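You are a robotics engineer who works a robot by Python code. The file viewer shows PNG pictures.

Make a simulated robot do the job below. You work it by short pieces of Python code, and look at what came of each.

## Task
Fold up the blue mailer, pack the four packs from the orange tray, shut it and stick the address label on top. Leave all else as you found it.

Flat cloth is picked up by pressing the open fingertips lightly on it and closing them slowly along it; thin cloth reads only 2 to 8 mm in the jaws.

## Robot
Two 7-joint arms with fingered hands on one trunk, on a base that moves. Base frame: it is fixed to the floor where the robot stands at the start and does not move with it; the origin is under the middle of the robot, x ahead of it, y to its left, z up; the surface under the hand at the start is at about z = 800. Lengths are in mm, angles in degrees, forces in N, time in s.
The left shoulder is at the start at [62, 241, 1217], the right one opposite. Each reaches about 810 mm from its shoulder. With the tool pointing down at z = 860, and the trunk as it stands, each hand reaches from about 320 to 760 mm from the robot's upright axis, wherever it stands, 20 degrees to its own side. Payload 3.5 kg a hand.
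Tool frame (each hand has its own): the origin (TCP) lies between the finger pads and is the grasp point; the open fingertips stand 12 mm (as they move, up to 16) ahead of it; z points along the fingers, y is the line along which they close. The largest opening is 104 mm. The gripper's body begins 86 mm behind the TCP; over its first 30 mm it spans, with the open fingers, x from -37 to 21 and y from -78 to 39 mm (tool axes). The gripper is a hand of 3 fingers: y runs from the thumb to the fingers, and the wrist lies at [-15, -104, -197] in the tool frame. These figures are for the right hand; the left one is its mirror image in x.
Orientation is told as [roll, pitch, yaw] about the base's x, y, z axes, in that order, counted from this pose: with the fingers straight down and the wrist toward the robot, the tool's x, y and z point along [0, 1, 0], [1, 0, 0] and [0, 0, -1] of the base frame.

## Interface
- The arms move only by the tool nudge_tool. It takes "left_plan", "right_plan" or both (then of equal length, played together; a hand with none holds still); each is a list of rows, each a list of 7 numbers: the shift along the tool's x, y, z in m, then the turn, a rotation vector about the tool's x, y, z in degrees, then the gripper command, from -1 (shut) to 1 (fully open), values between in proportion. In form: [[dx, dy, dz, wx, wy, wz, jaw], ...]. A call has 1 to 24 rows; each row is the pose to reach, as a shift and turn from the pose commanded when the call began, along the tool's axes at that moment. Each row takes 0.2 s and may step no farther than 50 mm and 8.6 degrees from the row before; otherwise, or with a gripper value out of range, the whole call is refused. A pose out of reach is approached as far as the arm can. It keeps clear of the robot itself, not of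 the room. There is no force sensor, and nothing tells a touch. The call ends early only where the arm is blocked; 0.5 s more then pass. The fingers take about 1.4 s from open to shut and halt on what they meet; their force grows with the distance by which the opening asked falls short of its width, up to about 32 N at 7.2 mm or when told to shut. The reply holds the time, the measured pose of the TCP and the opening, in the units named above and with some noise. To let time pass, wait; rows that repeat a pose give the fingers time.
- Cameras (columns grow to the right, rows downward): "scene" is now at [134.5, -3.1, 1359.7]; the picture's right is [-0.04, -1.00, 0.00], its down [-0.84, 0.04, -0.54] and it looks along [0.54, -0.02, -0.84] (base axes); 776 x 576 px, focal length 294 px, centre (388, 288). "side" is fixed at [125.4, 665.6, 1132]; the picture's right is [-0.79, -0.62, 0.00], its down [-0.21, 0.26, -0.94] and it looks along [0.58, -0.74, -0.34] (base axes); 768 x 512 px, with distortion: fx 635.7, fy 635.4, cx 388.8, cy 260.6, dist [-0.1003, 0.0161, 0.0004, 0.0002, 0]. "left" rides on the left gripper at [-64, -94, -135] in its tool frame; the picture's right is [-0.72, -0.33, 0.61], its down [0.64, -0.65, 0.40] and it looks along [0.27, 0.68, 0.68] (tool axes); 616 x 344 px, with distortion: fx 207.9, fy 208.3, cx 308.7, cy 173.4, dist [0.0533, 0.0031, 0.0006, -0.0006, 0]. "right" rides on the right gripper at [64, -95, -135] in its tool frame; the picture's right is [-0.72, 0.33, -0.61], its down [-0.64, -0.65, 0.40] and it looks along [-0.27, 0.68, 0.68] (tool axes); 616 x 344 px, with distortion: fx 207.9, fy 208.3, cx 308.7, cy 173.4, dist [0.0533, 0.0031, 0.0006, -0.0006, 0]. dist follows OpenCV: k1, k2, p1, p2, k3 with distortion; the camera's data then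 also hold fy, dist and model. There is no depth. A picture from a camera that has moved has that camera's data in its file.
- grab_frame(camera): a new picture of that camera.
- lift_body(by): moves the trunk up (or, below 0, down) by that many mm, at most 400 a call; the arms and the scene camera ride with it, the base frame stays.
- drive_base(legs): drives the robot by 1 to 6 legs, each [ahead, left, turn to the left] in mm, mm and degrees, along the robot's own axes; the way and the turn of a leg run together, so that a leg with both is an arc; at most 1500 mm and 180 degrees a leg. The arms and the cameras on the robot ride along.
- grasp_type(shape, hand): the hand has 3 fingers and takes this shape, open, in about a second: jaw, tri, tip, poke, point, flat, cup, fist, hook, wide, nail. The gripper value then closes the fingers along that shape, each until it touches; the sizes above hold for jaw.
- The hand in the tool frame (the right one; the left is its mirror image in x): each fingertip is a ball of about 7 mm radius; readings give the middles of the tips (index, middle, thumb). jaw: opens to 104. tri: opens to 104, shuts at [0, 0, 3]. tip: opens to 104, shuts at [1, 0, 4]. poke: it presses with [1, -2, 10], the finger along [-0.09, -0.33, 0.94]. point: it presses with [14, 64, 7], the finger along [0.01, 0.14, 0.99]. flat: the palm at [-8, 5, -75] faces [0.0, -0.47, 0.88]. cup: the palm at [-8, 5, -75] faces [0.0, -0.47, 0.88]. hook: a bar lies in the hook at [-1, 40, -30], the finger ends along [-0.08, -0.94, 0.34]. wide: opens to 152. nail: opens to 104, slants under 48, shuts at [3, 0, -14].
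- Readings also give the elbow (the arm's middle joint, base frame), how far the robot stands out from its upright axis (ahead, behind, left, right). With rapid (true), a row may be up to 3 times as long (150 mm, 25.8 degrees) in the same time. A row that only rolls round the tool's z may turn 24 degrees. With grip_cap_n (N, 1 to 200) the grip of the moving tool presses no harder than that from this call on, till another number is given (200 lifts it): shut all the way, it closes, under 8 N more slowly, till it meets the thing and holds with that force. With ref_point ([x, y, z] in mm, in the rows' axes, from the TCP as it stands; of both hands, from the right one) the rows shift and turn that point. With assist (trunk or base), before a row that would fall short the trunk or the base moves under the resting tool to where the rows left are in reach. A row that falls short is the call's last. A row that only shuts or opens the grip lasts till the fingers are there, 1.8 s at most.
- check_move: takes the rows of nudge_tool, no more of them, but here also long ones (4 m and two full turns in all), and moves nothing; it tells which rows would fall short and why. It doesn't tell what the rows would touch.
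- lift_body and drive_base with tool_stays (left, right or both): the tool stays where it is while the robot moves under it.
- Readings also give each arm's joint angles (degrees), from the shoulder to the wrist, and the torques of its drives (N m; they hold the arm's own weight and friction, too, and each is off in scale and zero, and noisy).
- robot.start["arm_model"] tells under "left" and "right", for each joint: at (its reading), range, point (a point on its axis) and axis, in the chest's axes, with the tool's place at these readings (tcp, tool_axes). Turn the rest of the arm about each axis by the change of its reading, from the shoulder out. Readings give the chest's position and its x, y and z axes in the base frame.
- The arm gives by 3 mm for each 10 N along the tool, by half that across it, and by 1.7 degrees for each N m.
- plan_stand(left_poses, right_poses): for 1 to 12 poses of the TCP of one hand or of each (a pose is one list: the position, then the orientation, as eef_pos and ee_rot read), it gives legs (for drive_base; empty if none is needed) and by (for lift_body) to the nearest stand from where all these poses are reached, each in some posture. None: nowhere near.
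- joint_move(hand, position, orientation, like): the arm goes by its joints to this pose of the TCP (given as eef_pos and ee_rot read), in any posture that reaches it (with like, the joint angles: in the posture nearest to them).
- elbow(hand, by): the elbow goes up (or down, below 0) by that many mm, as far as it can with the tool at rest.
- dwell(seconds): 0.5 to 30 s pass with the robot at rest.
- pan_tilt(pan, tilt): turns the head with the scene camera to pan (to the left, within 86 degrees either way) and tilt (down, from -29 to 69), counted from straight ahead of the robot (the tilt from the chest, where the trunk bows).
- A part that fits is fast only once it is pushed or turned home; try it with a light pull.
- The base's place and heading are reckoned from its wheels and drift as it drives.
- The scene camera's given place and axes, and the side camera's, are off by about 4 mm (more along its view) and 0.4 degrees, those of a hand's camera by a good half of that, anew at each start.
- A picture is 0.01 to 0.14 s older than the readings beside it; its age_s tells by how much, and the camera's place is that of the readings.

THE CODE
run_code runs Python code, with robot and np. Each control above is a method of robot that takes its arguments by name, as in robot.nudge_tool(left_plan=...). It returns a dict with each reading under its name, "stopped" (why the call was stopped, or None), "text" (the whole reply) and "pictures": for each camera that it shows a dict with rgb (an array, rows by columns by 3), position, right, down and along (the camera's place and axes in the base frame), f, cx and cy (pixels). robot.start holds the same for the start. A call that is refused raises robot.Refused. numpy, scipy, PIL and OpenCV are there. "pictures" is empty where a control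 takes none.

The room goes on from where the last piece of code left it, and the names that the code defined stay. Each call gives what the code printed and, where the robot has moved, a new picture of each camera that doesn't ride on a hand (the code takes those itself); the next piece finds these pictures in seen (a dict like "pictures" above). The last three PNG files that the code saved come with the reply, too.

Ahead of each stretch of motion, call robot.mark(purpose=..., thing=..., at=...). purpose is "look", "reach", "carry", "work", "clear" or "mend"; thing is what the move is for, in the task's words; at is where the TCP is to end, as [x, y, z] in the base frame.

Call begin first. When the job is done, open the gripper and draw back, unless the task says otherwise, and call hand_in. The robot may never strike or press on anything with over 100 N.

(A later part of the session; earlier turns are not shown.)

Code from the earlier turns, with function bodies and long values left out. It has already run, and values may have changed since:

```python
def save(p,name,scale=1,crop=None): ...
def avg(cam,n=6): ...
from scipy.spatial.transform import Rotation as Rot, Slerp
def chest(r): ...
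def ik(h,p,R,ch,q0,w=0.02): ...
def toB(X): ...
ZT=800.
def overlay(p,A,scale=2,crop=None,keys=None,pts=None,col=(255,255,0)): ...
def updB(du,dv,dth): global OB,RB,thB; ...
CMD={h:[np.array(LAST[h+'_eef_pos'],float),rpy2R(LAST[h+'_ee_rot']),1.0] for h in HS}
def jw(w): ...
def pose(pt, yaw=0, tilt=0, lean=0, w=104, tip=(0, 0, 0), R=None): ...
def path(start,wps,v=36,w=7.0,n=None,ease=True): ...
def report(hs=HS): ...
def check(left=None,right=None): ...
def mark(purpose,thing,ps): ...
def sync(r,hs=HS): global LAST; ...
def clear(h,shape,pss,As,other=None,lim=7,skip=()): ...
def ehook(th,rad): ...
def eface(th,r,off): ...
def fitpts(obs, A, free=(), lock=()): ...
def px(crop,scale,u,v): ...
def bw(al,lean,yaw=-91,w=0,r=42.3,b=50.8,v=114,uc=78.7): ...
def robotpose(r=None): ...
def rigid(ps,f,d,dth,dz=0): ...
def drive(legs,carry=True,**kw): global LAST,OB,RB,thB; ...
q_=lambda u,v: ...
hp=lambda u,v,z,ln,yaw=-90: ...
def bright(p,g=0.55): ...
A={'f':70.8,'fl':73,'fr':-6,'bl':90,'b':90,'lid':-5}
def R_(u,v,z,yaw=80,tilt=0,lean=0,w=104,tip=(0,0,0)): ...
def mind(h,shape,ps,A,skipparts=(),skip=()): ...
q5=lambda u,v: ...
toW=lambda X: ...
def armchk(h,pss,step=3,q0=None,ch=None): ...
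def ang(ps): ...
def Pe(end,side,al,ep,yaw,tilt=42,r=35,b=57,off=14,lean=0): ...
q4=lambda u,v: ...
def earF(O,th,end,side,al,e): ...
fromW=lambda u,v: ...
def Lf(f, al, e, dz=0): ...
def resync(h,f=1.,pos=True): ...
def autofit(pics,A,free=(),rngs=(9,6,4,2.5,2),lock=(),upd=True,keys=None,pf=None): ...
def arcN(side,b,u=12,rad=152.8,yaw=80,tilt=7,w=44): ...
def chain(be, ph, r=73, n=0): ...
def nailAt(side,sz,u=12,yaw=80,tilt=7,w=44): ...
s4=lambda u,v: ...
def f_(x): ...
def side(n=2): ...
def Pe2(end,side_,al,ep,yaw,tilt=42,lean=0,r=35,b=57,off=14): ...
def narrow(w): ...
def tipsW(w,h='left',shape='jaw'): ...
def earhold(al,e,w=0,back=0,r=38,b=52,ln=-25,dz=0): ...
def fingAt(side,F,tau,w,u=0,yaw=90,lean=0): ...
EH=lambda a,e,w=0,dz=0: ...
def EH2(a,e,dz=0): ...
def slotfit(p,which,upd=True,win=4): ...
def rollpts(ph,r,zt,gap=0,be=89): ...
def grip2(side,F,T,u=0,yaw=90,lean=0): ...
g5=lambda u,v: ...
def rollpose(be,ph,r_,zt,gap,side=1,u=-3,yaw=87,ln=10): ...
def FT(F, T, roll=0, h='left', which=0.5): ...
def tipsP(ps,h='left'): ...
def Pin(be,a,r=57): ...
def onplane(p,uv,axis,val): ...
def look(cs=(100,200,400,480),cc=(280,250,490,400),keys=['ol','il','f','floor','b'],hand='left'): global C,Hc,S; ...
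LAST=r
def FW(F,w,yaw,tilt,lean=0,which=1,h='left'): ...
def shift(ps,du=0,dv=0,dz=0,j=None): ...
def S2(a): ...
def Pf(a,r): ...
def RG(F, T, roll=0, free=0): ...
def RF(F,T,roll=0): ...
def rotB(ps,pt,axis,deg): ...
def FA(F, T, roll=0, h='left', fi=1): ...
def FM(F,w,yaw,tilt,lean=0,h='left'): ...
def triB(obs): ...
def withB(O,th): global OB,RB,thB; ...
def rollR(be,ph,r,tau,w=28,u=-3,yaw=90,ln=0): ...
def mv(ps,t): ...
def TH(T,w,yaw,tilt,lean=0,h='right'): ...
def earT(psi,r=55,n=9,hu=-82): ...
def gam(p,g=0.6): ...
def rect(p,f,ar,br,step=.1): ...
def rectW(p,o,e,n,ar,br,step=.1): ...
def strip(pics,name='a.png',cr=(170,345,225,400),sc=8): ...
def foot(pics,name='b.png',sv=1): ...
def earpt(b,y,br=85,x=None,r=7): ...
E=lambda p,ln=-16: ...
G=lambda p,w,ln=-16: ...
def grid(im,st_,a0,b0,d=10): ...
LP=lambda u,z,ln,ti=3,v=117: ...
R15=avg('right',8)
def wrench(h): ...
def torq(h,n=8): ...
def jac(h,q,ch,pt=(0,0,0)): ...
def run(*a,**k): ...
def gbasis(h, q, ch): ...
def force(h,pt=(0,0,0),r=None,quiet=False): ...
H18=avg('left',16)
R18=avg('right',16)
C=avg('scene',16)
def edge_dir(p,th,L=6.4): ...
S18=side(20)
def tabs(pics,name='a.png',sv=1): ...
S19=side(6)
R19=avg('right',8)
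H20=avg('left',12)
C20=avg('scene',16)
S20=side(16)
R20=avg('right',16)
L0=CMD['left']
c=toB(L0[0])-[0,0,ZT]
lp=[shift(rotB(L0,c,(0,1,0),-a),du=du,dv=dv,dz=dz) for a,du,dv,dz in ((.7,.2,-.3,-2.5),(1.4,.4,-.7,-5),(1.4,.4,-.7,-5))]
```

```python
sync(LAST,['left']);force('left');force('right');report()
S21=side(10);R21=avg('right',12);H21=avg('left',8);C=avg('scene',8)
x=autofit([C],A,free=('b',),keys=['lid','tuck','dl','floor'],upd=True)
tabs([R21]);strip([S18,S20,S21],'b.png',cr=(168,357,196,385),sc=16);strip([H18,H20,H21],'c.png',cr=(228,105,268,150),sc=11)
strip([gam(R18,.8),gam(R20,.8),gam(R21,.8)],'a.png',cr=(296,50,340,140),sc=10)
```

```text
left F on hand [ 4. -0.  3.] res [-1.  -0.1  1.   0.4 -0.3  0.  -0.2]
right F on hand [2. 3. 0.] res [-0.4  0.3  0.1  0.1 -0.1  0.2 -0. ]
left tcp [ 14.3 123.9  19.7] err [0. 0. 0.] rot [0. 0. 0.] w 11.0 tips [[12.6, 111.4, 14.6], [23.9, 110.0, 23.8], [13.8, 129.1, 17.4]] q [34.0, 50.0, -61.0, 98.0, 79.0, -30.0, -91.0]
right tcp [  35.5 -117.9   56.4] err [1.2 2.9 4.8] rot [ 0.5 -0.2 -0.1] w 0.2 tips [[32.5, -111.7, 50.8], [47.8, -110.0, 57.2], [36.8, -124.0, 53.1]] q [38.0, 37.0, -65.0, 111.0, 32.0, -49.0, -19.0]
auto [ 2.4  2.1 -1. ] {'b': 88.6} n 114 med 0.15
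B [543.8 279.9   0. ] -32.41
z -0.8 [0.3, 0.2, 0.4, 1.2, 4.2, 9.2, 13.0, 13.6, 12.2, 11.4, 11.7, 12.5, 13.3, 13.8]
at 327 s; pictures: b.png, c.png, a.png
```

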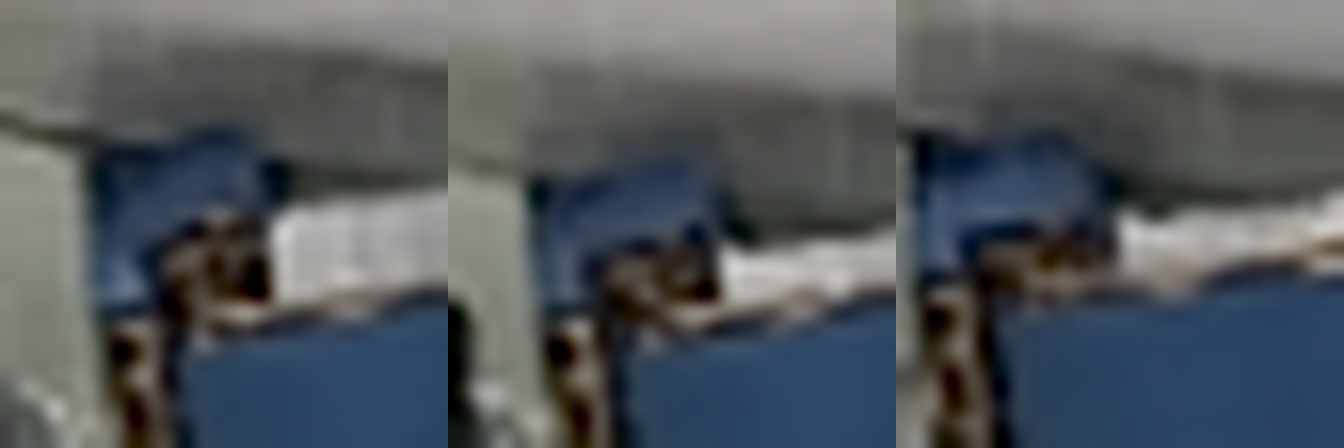

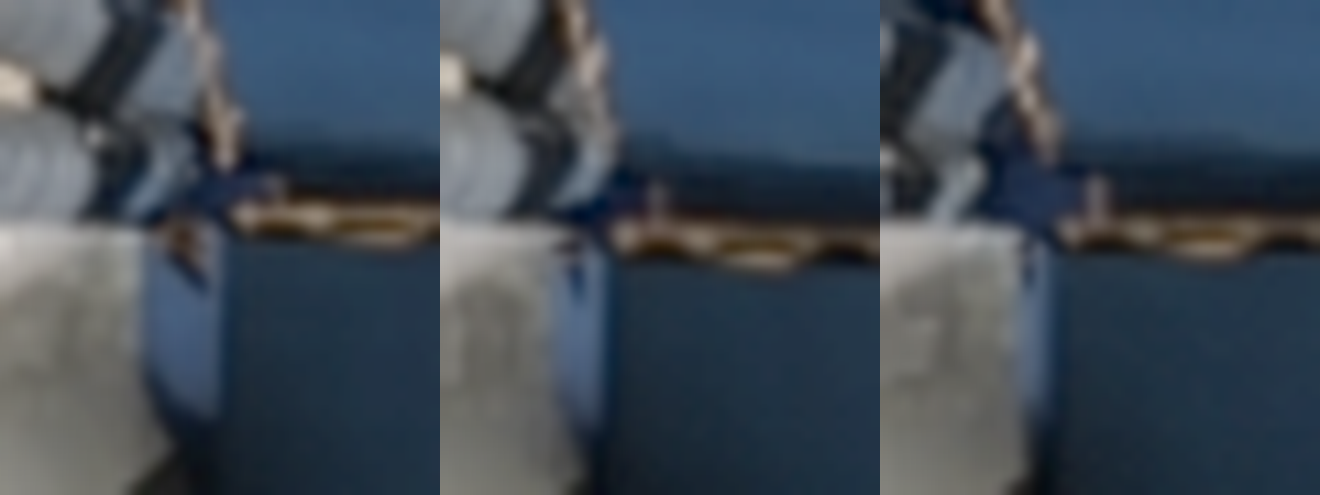

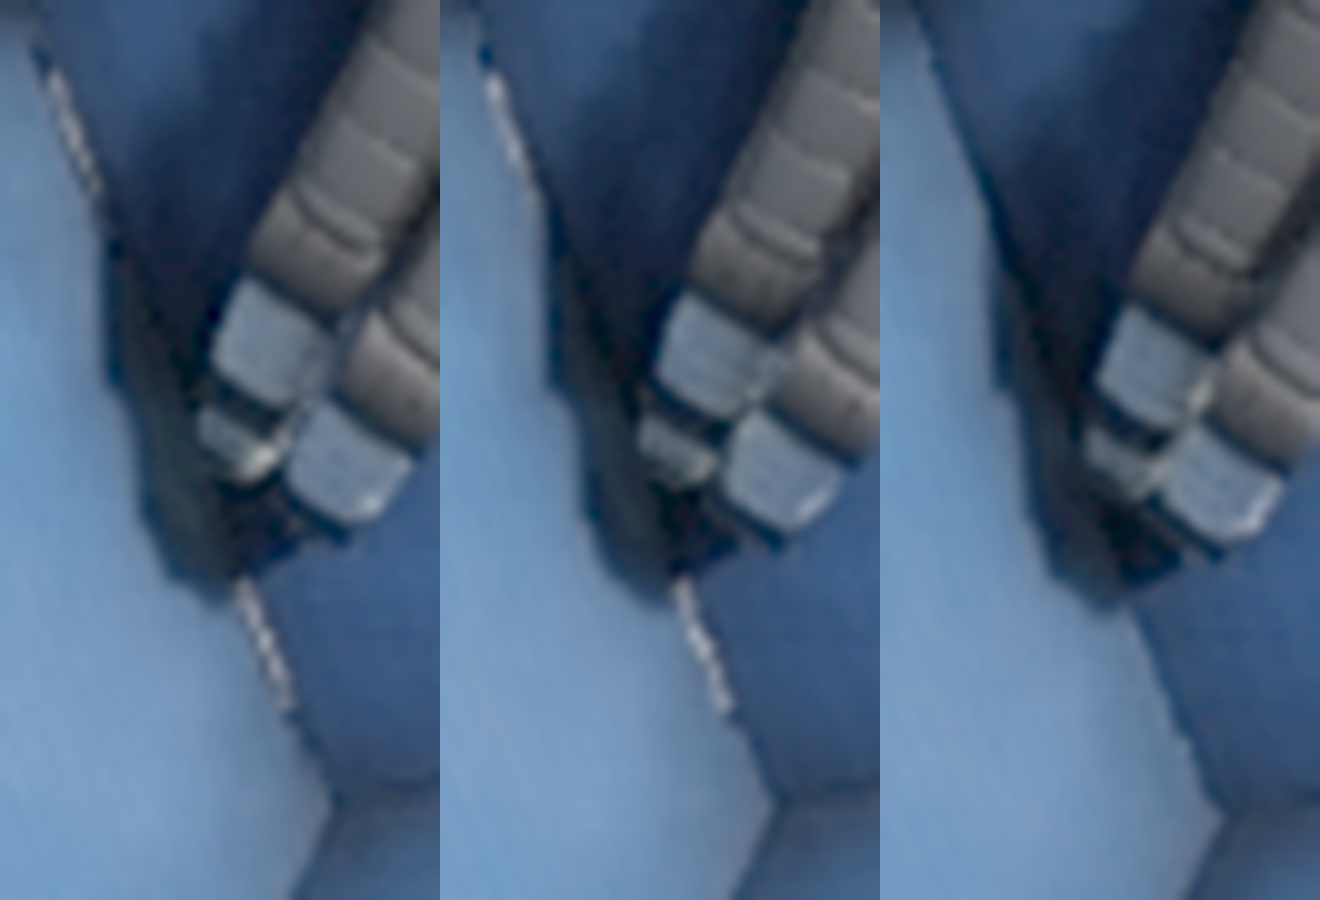

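```python
L0=CMD['left']
L1=shift(L0,dv=-2,dz=4,j=jw(24))
mark('work','left side wall of the mailer',[L1])
run(left=[shift(L0,dv=-1,j=jw(16)),shift(L0,dv=-2,dz=2,j=jw(24))]+[L1]*5)
R22=avg('right',8);H22=avg('left',6);S22=side(6)
strip([gam(R21,.8),gam(R22,.8)],'a.png',cr=(296,50,340,140),sc=10);strip([S21,S22],'b.png',cr=(168,357,196,385),sc=16)
```

```text
["left joints allow a turn about the tool's z of: [210.0, -90.0]"]
t 328.9
left tcp [  9.7 116.4  23. ] err [-0.2 -3.5 -0.7] rot [ 0.1 -2.1 -0.3] w 24.7 tips [[7.6, 97.7, 14.9], [21.0, 97.3, 26.0], [12.1, 136.6, 22.1]] q [33.0, 50.0, -61.0, 99.0, 78.0, -28.0, -92.0]
right tcp [  35.5 -119.6   55.3] err [1.6 2.7 3.7] rot [ 0.5 -0.1  0. ] w 0.2 tips [[31.2, -113.1, 50.3], [46.8, -113.1, 56.5], [37.8, -125.3, 52.9]] q [38.0, 36.0, -65.0, 111.0, 32.0, -49.0, -19.0]
at 329 s; pictures: scene, side, a.png, b.png
```

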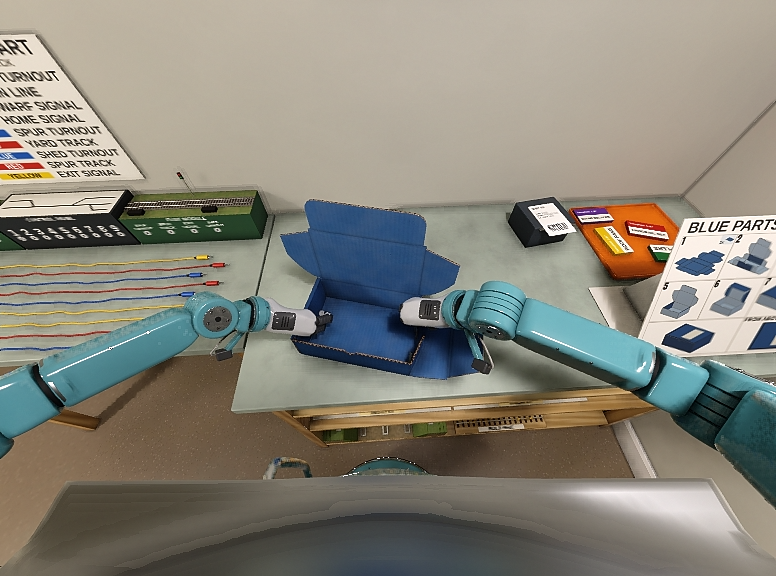

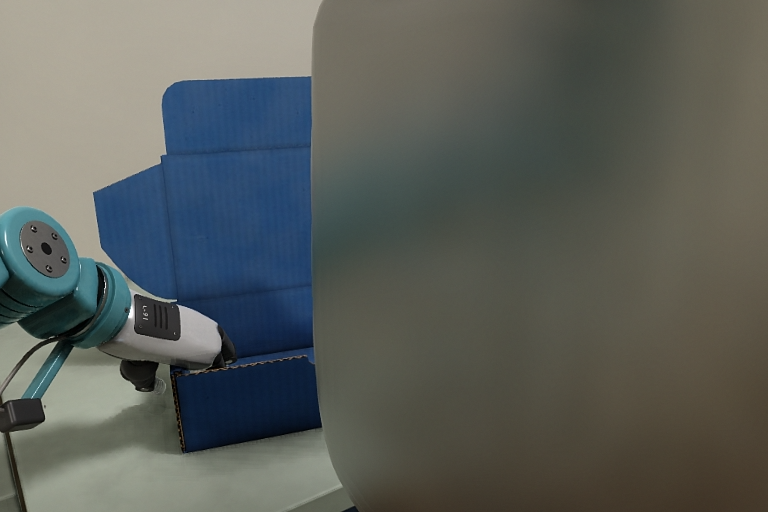

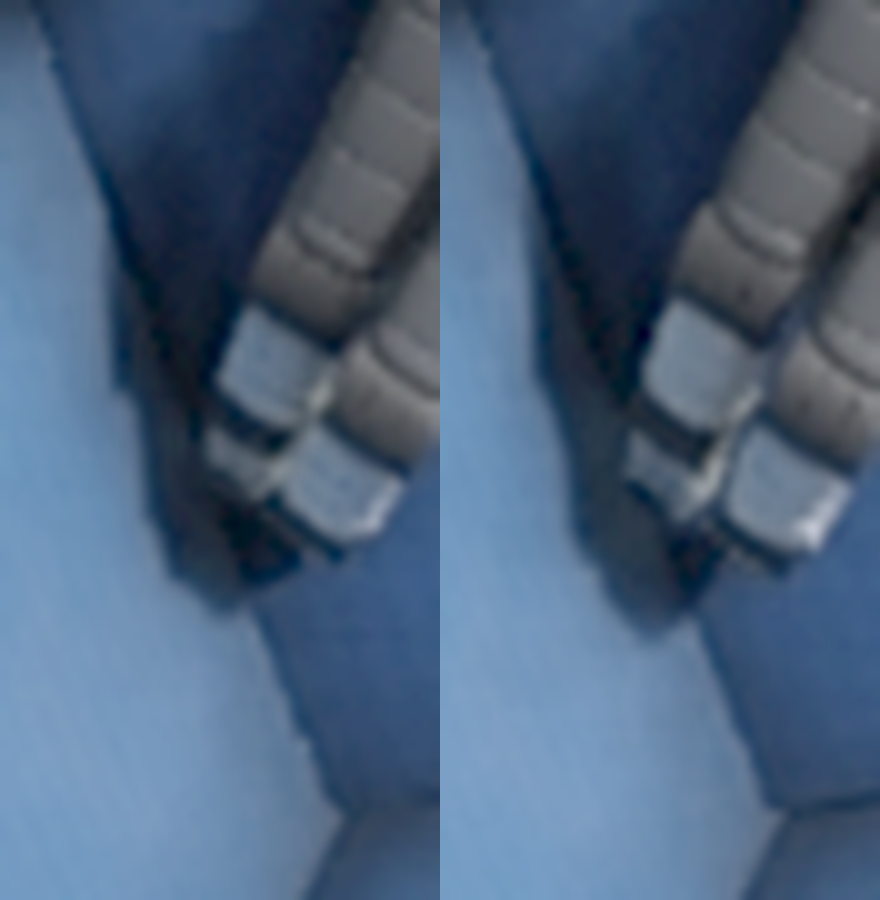

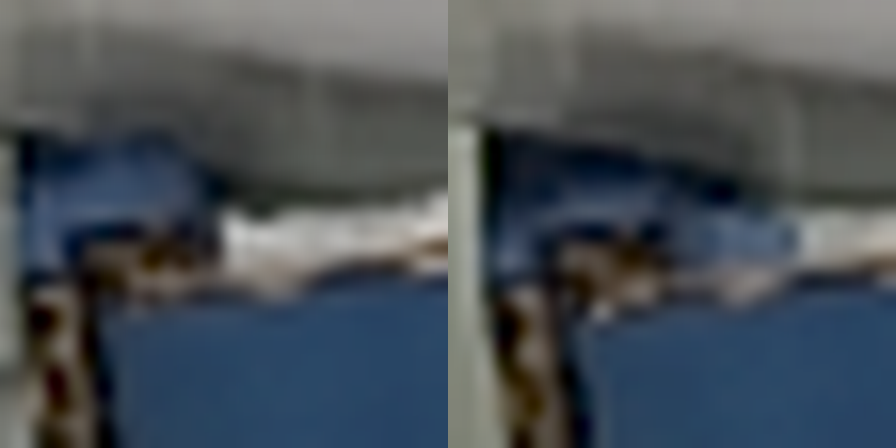

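```python
resync('left')
C=avg('scene',6)
A['b']=88.6;A['f']=88;A['fr']=79
x=autofit([C],A,free=('b','or','ir'),keys=['lid','tuck','dl','floor','or','ir'],upd=False)
def earT(sg,a,y=46,z=52,b=87,off=9):
    a=np.radians(a);return np.array([sg*(76+z*np.cos(np.radians(b))-y*np.sin(a)+off*np.cos(a)),-117-y*np.cos(a)-off*np.sin(a),z])
T=lambda p,w,yaw,ln:TH(p,w,yaw,0,ln)
R0_=CMD['right']
w0=[T((37,-126,53),22,90,-23),T(earT(1,98),46,93,-22),T(earT(1,125),50,99,-21),T(earT(1,150),50,104,-20),T(earT(1,168),50,106,-20)]
w1=[T(earT(1,145),50,103,-18),T(earT(1,115),50,98,-14),T((26,-134,53),50,93,-9),T((-8,-146,53),50,90,-1),T((-30,-139,53),50,89,4),T(earT(-1,100),50,88,6),T(earT(-1,125),50,88,8),T(earT(-1,150),50,88,8),T(earT(-1,168),50,88,8)]
pa=path(R0_,w0,v=20,w=6);pb=path(w0[-1],w1,v=24,w=6)
print(len(pa),len(pb))
Lh=pose((9,116.5,17),-89.5,3,37,w=0,tip=(0,4,2.5))
clear('right','jaw',pa+pb,{**A,'b':86.5,'f':87},other=('left','jaw',Lh),skip=('br','fr'))
check(right=pa+pb);armchk('right',pa+pb,step=4)
print(toB(CMD['left'][0]),toB(Lh[0]),np.degrees(Rot.from_matrix(CMD['left'][1]@Lh[1].T).magnitude()))
save(overlay(C,A,5,(280,250,500,400),keys=['br','fr','f','floor','or','ir']),'a.png')
```

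```text
auto [-0.4 -0.7  0.1] {'b': 88.4, 'or': 21.4, 'ir': 28.0} n 146 med 0.14
6 10
15 f:indextip 6
right 16 ['every row is in reach']
0 [ 39.  35. -65. 109.  33. -50. -19.] 0.0 0.0 elbowW [-284. -222. 1050.] wristW [-141.   18. 1041.] board 228
4 [ 49.  24. -70.  94.  54. -49. -40.] 0.0 0.0 elbowW [-234. -171. 1063.] wristW [ -83.   64. 1045.] board 224
8 [ 46.  30. -67. 100.  55. -54. -29.] 0.0 0.0 elbowW [-251. -199. 1062.] wristW [ -95.   33. 1051.] board 220
12 [ 43.  29. -65. 102.  62. -59. -17.] 0.0 0.0 elbowW [-259. -196. 1053.] wristW [-105.   38. 1049.] board 223
15 [ 43.  22. -67.  99.  58. -60. -11.] 0.0 0.0 elbowW [-251. -159. 1042.] wristW [-117.   87. 1048.] board 235
[  9.71572181 116.38209093 823.        ] [  7.45974956 120.58572604 818.78450869] 6.08135258145302
at 329 s; pictures: scene, side, a.png
```

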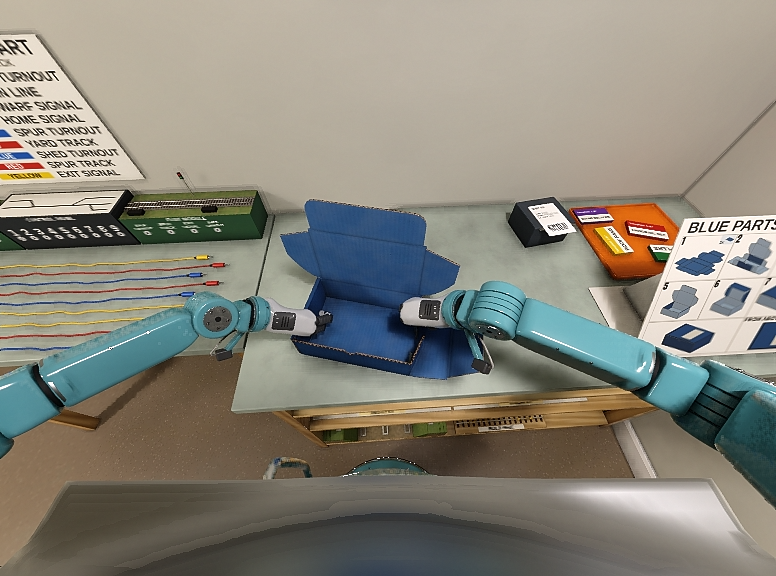

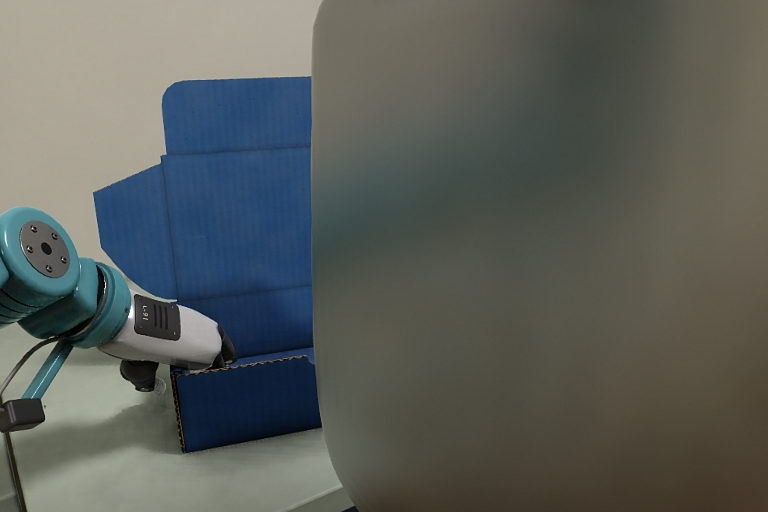

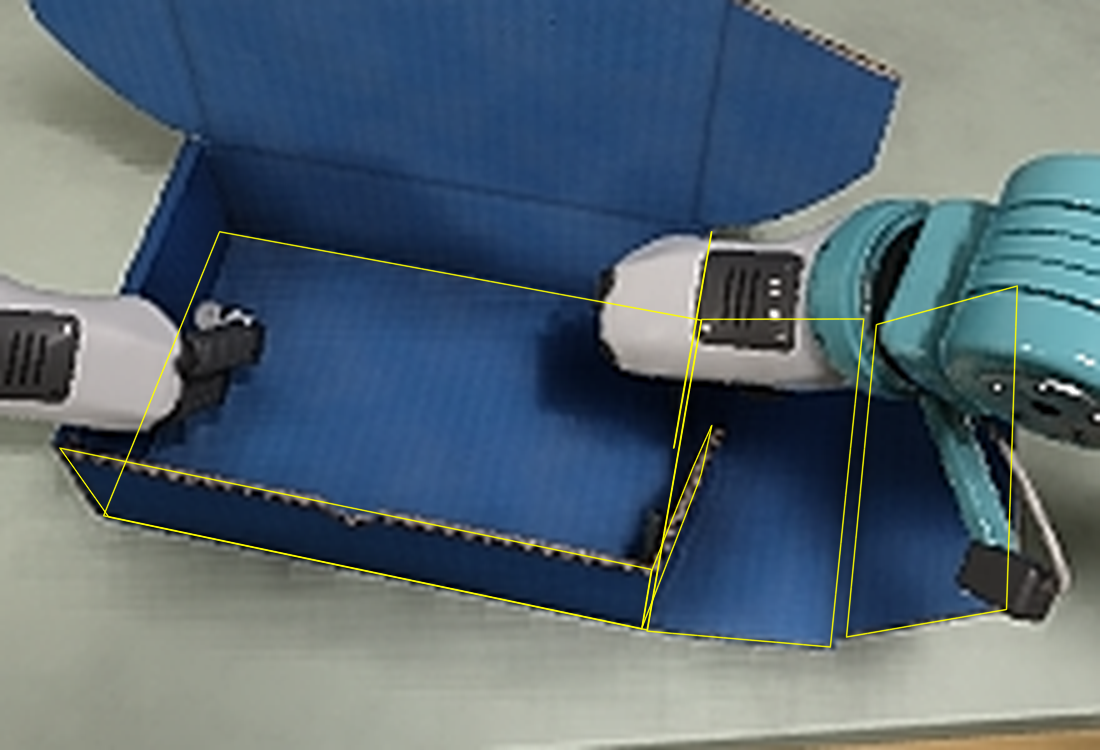

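```python
Lh=pose((10,116.3,20),-89.5,3,37,w=0,tip=(0,4,2.5))
lp=[[Lh[0],Lh[1],jw(22)],Lh,Lh,shift(Lh,dz=-3),shift(Lh,dz=-6.5,du=.5)]
mark('reach','left side wall of the mailer',lp)
run(left=lp,grip_cap_n=200);force('left',(-20,8,-70))
mark('work','right ears of the mailer',pb)
run(right=[shift(CMD['right'],dz=2.5,dv=2,j=jw(14))]+pa+pb,grip_cap_n=200);force('right')
C=avg('scene',4);Rh=avg('right',4)
save(overlay(C,A,5,(280,250,500,400),keys=['f','floor','or','ir']),'a.png');save(gam(Rh),'b.png',2)
```

```text
["left joints allow a turn about the tool's z of: [210.0, -180.0]"]
t 331.0
left tcp [  9.  122.8  20.5] err [0.  2.4 5.2] rot [-0.1 -0.1  0.1] w 7.3 tips [[4.4, 111.3, 13.8], [19.0, 109.5, 24.9], [9.9, 128.9, 18.0]] q [32.0, 50.0, -59.0, 95.0, 94.0, -29.0, -104.0]
right tcp [  35.2 -119.7   55.6] err [1.2 2.7 4. ] rot [ 0.6 -0.3  0. ] w 0.2 tips [[32.0, -114.0, 50.1], [45.8, -112.5, 56.6], [36.7, -125.8, 52.9]] q [38.0, 36.0, -65.0, 111.0, 32.0, -49.0, -20.0]
left F on hand [ 2. -2. 14.] res [-0.4 -0.4  0.9 -0.6  0.  -0.3  0.3]
["right joints allow a turn about the tool's z of: [110.0, -160.0]"]
t 335.5
left tcp [  6.8 121.7  18.4] err [-2.1  1.3  3.1] rot [-0.   0.8 -0.2] w 8.5 tips [[7.2, 110.0, 15.7], [18.1, 109.1, 23.6], [8.2, 128.0, 17.1]] q [33.0, 50.0, -59.0, 94.0, 94.0, -30.0, -103.0]
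right tcp [-58.8 -39.4  59.5] err [-0.   1.5  4.8] rot [ 0.6 -0.5  0. ] w 48.9 tips [[-64.2, -7.3, 56.5], [-47.6, -7.1, 54.3], [-60.2, -71.4, 56.5]] q [44.0, 22.0, -68.0, 100.0, 58.0, -60.0, -10.0]
right F on hand [ 0.  2. -1.] res [-0.1  0.3 -0.1  0.3 -0.   0.2  0.1]
at 336 s; pictures: scene, side, a.png, b.png
```

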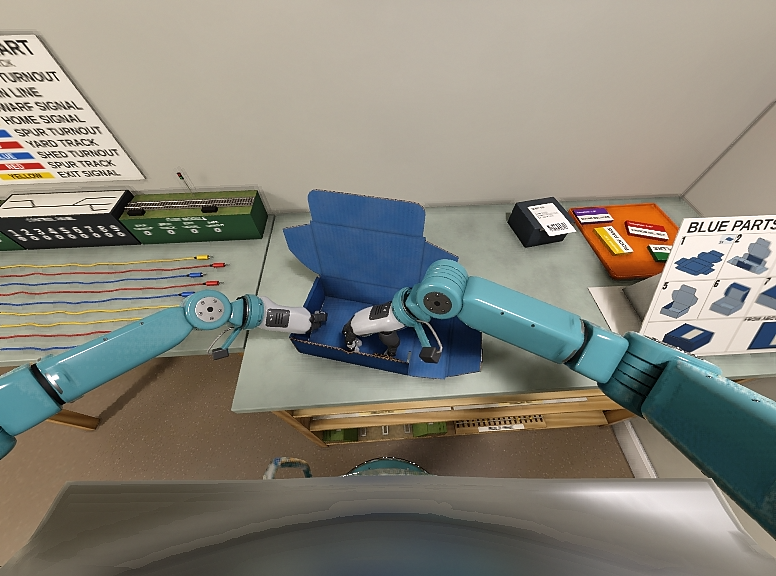

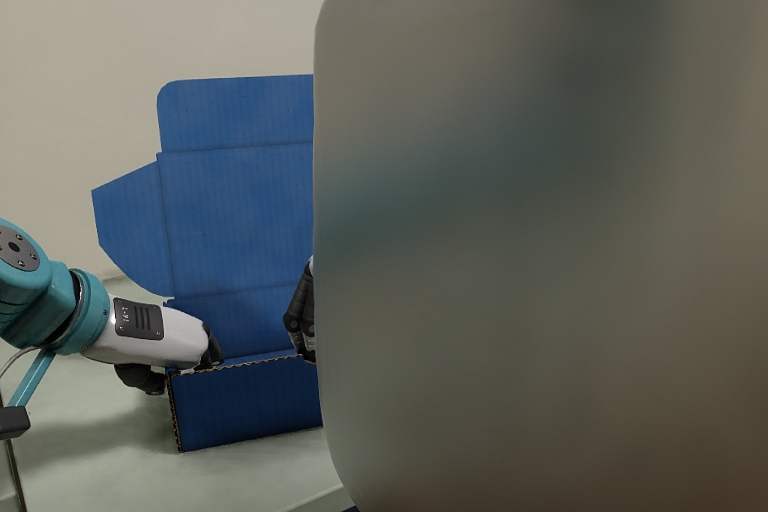

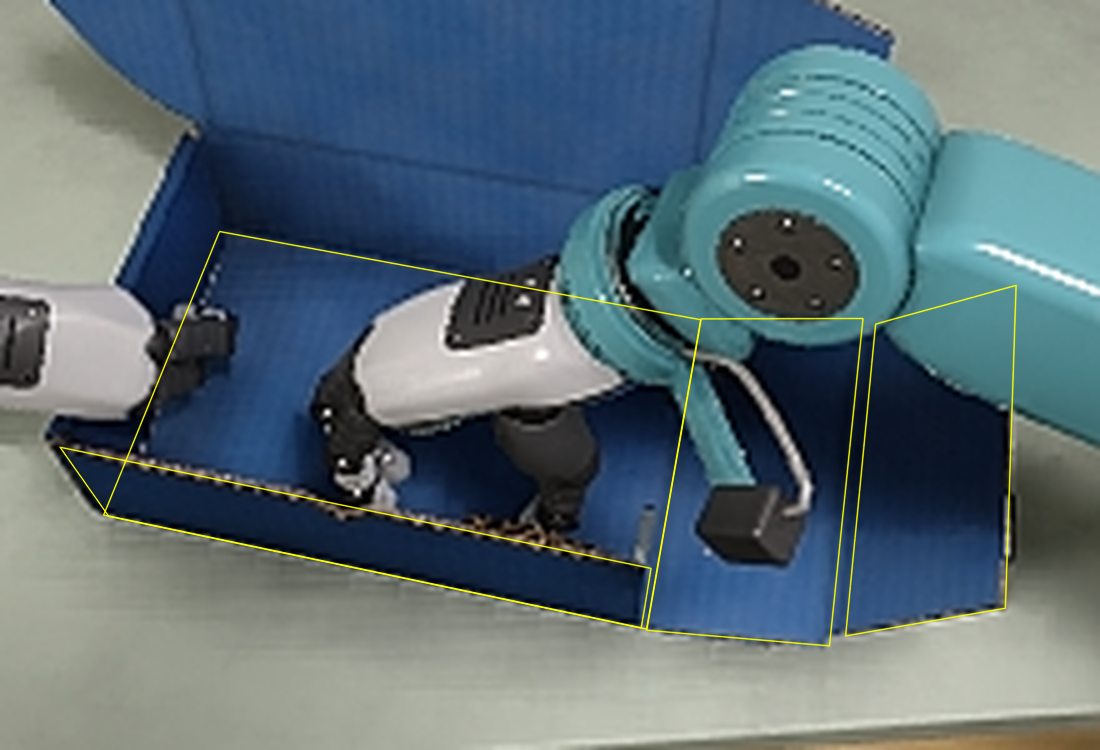

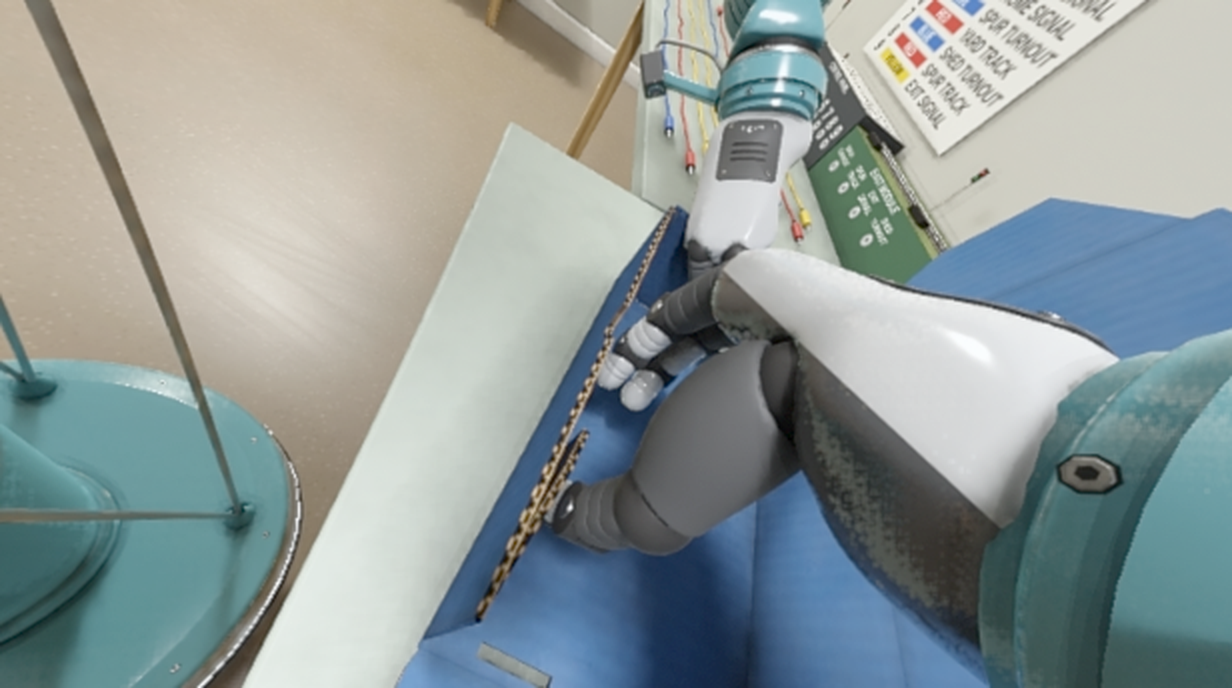

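```python
resync('right')
C=avg('scene',12);S23=side(10);H23=avg('left',8);Rh=avg('right',10)
x=autofit([C],A,free=('b',),keys=['lid','tuck','dl','floor'],upd=False)
strip([gam(C20,.8),gam(C,.8)],'a.png',cr=(295,285,335,352),sc=14)
strip([S22,S23],'b.png',cr=(163,357,191,385),sc=16);save(gam(H23),'c.png',10,(215,90,305,180))
```

```text
auto [ 0.5  4.  -0. ] {'b': 82.8} n 116 med 0.14
at 336 s; pictures: a.png, b.png, c.png
```

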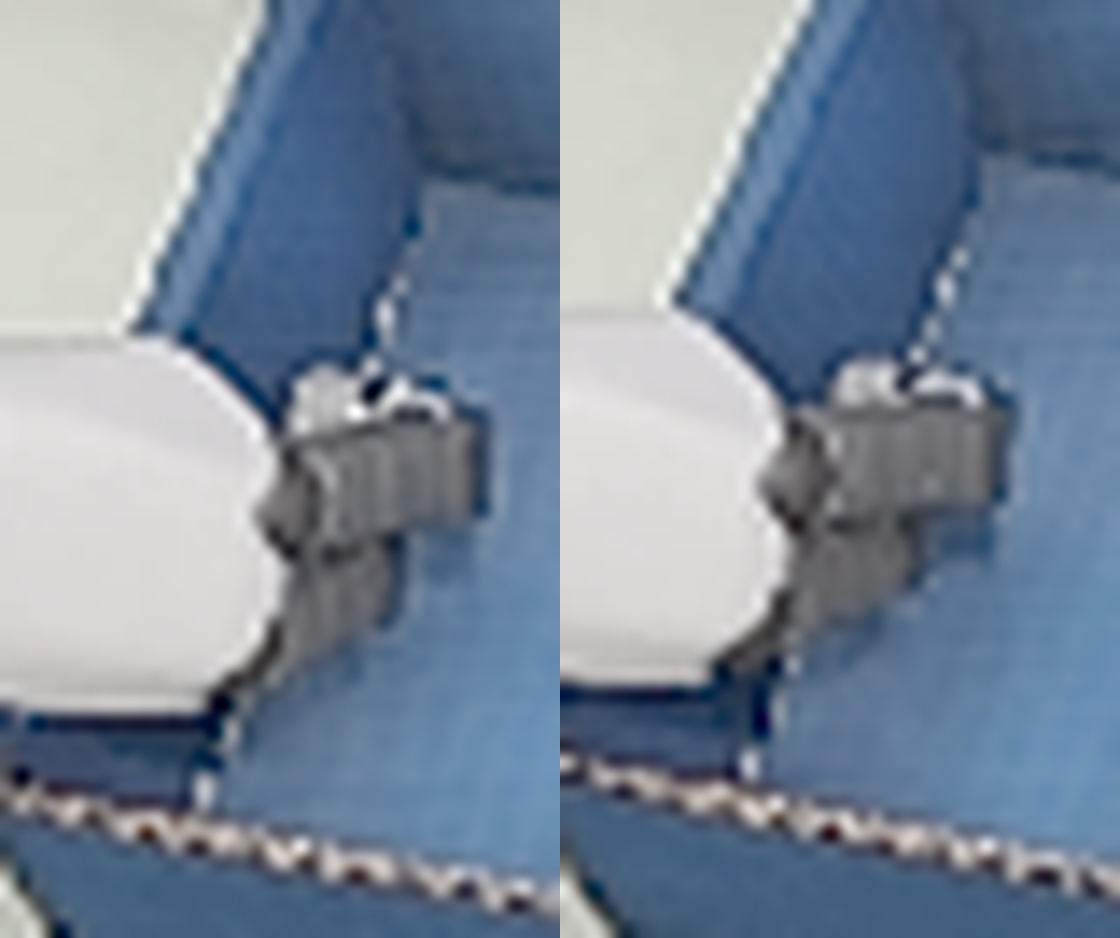

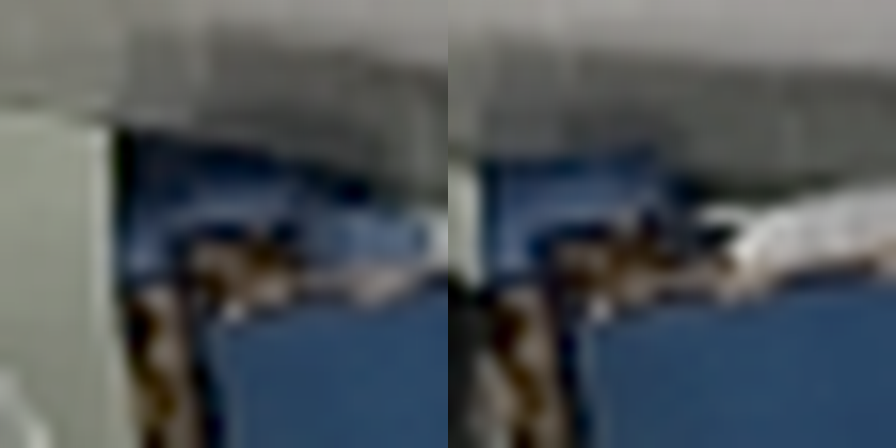

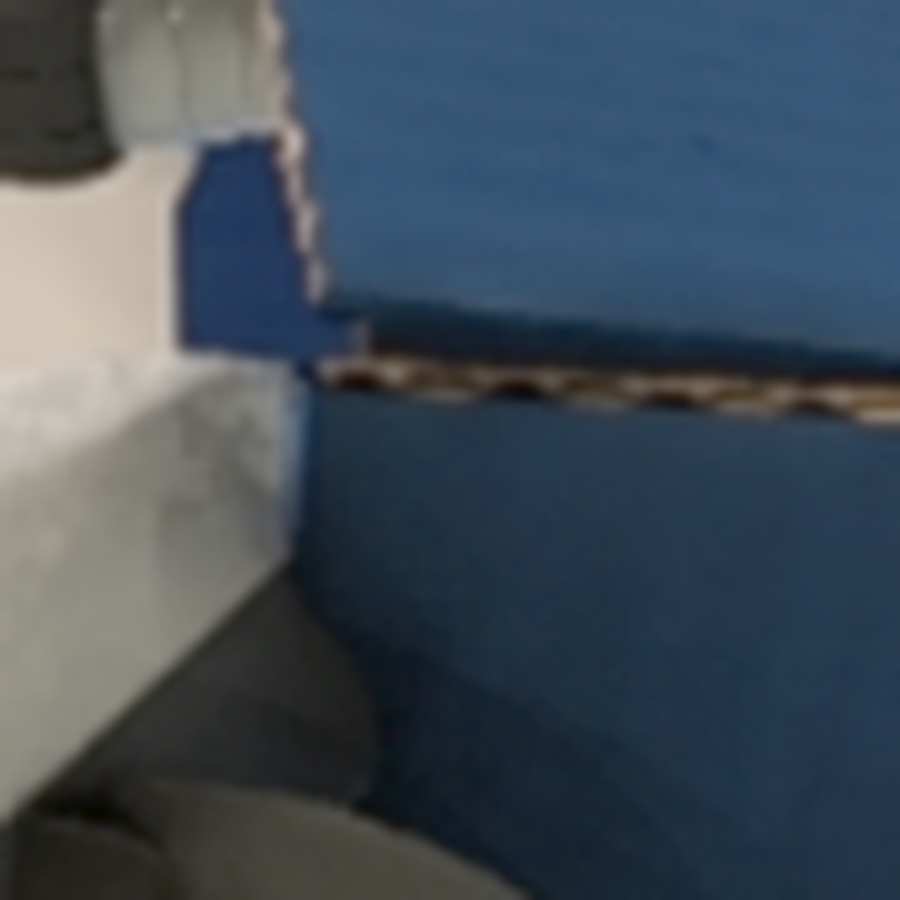

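```python
updB(0.4,3.3,0);A.update({'b':82.8,'f':86.5,'br':88,'fr':88,'or':21.4,'ir':28})
def chain(be,ph,r=73,n=0):
    b=np.radians(be);m=np.radians(be+ph/2);a=np.radians(be+ph)
    return np.array([75*np.cos(b)+7.2*np.cos(m)+r*np.cos(a)+n*np.sin(a),1.5+75*np.sin(b)+7.2*np.sin(m)+r*np.sin(a)-n*np.cos(a)])
def RR(be,ph,r,tau,yaw=90,ln=0,w=20,u=-3,n=9): return fingAt(-1,chain(be,ph,r,n),tau,w,u,yaw,ln)
pre=RR(21.4,28,57,45,68,n=20)
wp=[T(earT(-1,145),50,88,7),T(earT(-1,115),50,88,5),T((-31,-128,62),48,87,2),FW((-28,-92,98),36,84,6,0,h='right'),FW((-18,-190,122),20,76,24,0,h='right'),FW((-8,-268,100),20,70,40,0,h='right'),FW((-3,-268,66),20,68,45,0,h='right'),pre]
pa=path(CMD['right'],wp,v=38,w=7.5);print(len(pa))
clear('right','jaw',pa,A,other=('left','jaw',Lh),skip=('fr',));armchk('right',pa,step=4)
keys=[(21.4,28,57,45,68),(45,28,43,42,72),(70,28,29,40,80),(88,30,23,40,86),(90,60,20,40,90),(90,90,18,34,90),(90,120,18.5,20,90)]
rw=[RR(*k) for k in keys]
for k,ps in zip(keys,rw):
    print(k,tipsP(ps,'right').round().tolist());clear('right','jaw',[ps],{**A,'or':k[0],'ir':k[1]},lim=3)
q=np.array(LAST['right_joint angles'])
for ps in pa: q,_,_=ik('right',ps[0],ps[1],chest(LAST),q)
armchk('right',rw,step=1,q0=q)
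check(right=pa)
```

```text
B [545.9 282.4   0. ] -32.41
11
10 ir:index -3
0 [ 45.  23. -67.  98.  60. -59. -13.] 0.0 0.0 elbowW [-248. -164. 1048.] wristW [-107.   78. 1049.] board 232
4 [ 32.  51. -57. 125.  57. -41. -10.] 0.0 0.0 elbowW [-334. -293. 1085.] wristW [-182.  -58. 1077.] board 244
8 [-20.  47.  -6. 110. 126. -38. -96.] 0.0 0.0 elbowW [-502. -290. 1061.] wristW [-245. -222.  974.] board 166
10 [ -14.   37.   -8.   98.  128.  -44. -106.] 0.0 0.0 elbowW [-494. -249. 1022.] wristW [-236. -210.  920.] board 145
(21.4, 28, 57, 45, 68) [[-8.0, -238.0, 70.0], [7.0, -244.0, 70.0], [-12.0, -263.0, 46.0]]
0 ir:middle -8
(45, 28, 43, 42, 72) [[-9.0, -196.0, 99.0], [8.0, -202.0, 99.0], [-11.0, -224.0, 76.0]]
0 ir:index -7
(70, 28, 29, 40, 80) [[-9.0, -150.0, 109.0], [8.0, -154.0, 109.0], [-8.0, -178.0, 87.0]]
0 ir:indextip -1
(88, 30, 23, 40, 86) [[-9.0, -118.0, 108.0], [8.0, -119.0, 108.0], [-5.0, -146.0, 86.0]]
0 ir:indextip -0
(90, 60, 20, 40, 90) [[-9.0, -104.0, 100.0], [8.0, -104.0, 101.0], [-3.0, -131.0, 79.0]]
0 or:thumbtip 2, ir:indextip -0
(90, 90, 18, 34, 90) [[-9.0, -97.0, 90.0], [8.0, -97.0, 91.0], [-3.0, -127.0, 72.0]]
0 or:thumbtip -2, ir:indextip -1
(90, 120, 18.5, 20, 90) [[-9.0, -94.0, 79.0], [8.0, -94.0, 79.0], [-3.0, -127.0, 68.0]]
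0 fr:thumbtip 0, or:thumbtip -2, ir:indextip -0
0 [ -14.   37.   -9.  101.  127.  -42. -104.] 0.0 0.0 elbowW [-493. -250. 1023.] wristW [-234. -202.  927.] board 153
1 [ -7.  43. -18. 108. 118. -33. -90.] 0.0 0.0 elbowW [-461. -270. 1034.] wristW [-210. -166.  967.] board 178
2 [  6.  42. -28. 107. 110. -36. -79.] 0.0 0.0 elbowW [-413. -262. 1028.] wristW [-170. -130.  985.] board 193
3 [ 13.  37. -33. 102. 108. -41. -79.] 0.0 0.0 elbowW [-382. -242. 1019.] wristW [-141. -104.  984.] board 201
4 [ 17.  34. -35.  97. 109. -46. -81.] 0.0 0.0 elbowW [-365. -227. 1013.] wristW [-122.  -92.  976.] board 202
5 [ 20.  35. -39.  99. 100. -44. -71.] 0.0 0.0 elbowW [-351. -230. 1020.] wristW [-119.  -77.  989.] board 211
6 [ 27.  34. -45. 103.  77. -49. -47.] 0.0 0.0 elbowW [-326. -224. 1027.] wristW [-112.  -44. 1026.] board 226
right 11 ['every row is in reach']
at 336 s; pictures: scene, side
```

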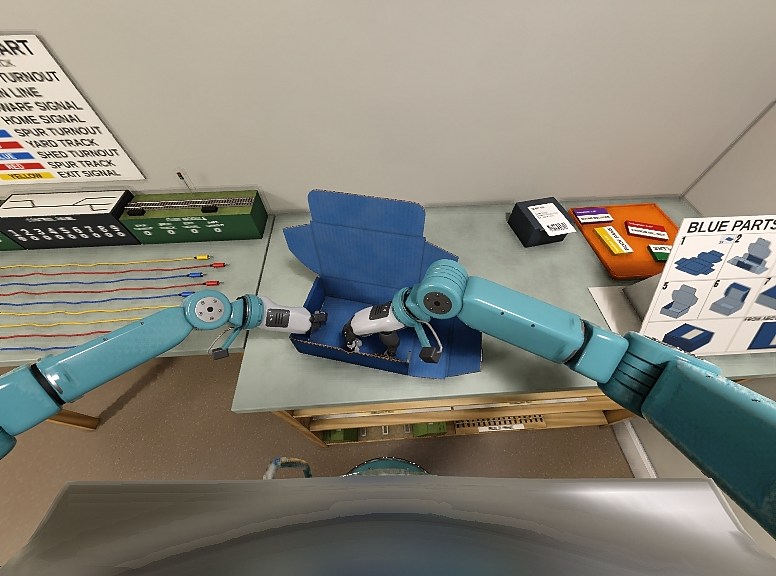

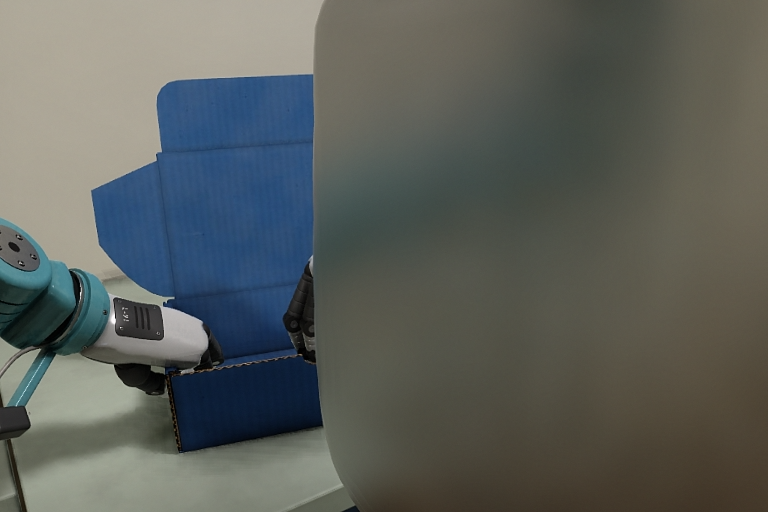

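```python
pre=RR(21.4,28,63,45,68,n=19)
wp[-2]=FW((-3,-270,78),20,68,45,0,h='right');wp[-1]=pre
pa=path(CMD['right'],wp,v=36,w=7.0)
clear('right','jaw',pa,A,other=('left','jaw',Lh),skip=('fr',))
mark('reach','right side wall of the mailer',pa)
run(right=pa)
keys=[(25,28,62,45,68),(45,28,54,43,72),(70,28,37,42,80),(86,30,26,40,86),(90,45,22,40,89)]
pb=path(pre,[RR(*k) for k in keys],v=20,w=5);print(len(pb))
mark('work','right side wall of the mailer',pb)
run(right=pb);force('right');force('left',(-20,8,-70))
A.update({'or':90,'ir':45})
C=avg('scene',4);Rh=avg('right',6);Hc=avg('left',4)
save(overlay(C,A,5,(280,250,500,400),keys=['f','floor','or','ir']),'a.png');save(overlay(gam(Rh),A,2,keys=['or','ir','f']),'b.png');save(overlay(gam(Hc),A,6,(170,20,330,170),keys=['or','ir']),'c.png')
```

```text
10 ir:index -2
["right joints allow a turn about the tool's z of: [100.0, -260.0]"]
t 338.4
left tcp [  6.5 118.2  18.4] err [-2.   1.1  3.1] rot [ 0.1  0.8 -0.2] w 7.9 tips [[6.2, 105.6, 15.6], [18.0, 105.4, 23.5], [9.0, 124.4, 17.1]] q [33.0, 50.0, -59.0, 94.0, 94.0, -30.0, -103.0]
right tcp [  -6.8 -264.2   57.5] err [ 1.7  0.8 -1.6] rot [0.4 0.1 0.1] w 19.5 tips [[-6.7, -248.4, 67.4], [9.4, -254.1, 67.8], [-10.9, -273.4, 43.0]] q [-12.0, 44.0, -15.0, 99.0, 140.0, -39.0, -112.0]
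9
["right joints allow a turn about the tool's z of: [30.0, -260.0]"]
t 340.7
left tcp [  7.2 118.6  18.8] err [-1.3  1.5  3.5] rot [ 0.2  0.9 -0. ] w 7.7 tips [[6.0, 107.3, 15.0], [18.1, 105.7, 23.1], [9.7, 124.9, 17.5]] q [33.0, 50.0, -59.0, 94.0, 94.0, -30.0, -102.0]
right tcp [  -1.4 -123.8   96.7] err [ 1.9  0.  -0.3] rot [0.2 0.3 0.1] w 19.6 tips [[-7.1, -108.5, 103.9], [10.1, -108.4, 104.3], [-1.8, -134.4, 82.7]] q [23.0, 41.0, -46.0, 98.0, 120.0, -37.0, -86.0]
right F on hand [-0.  1.  0.] res [ 0.8  0.4 -0.8  0.7 -0.4  0.1  0. ]
left F on hand [-2. -3. 13.] res [-0.6 -0.1  0.8  0.1 -0.1 -0.   0. ]
at 341 s; pictures: scene, side, a.png, b.png, c.png
```

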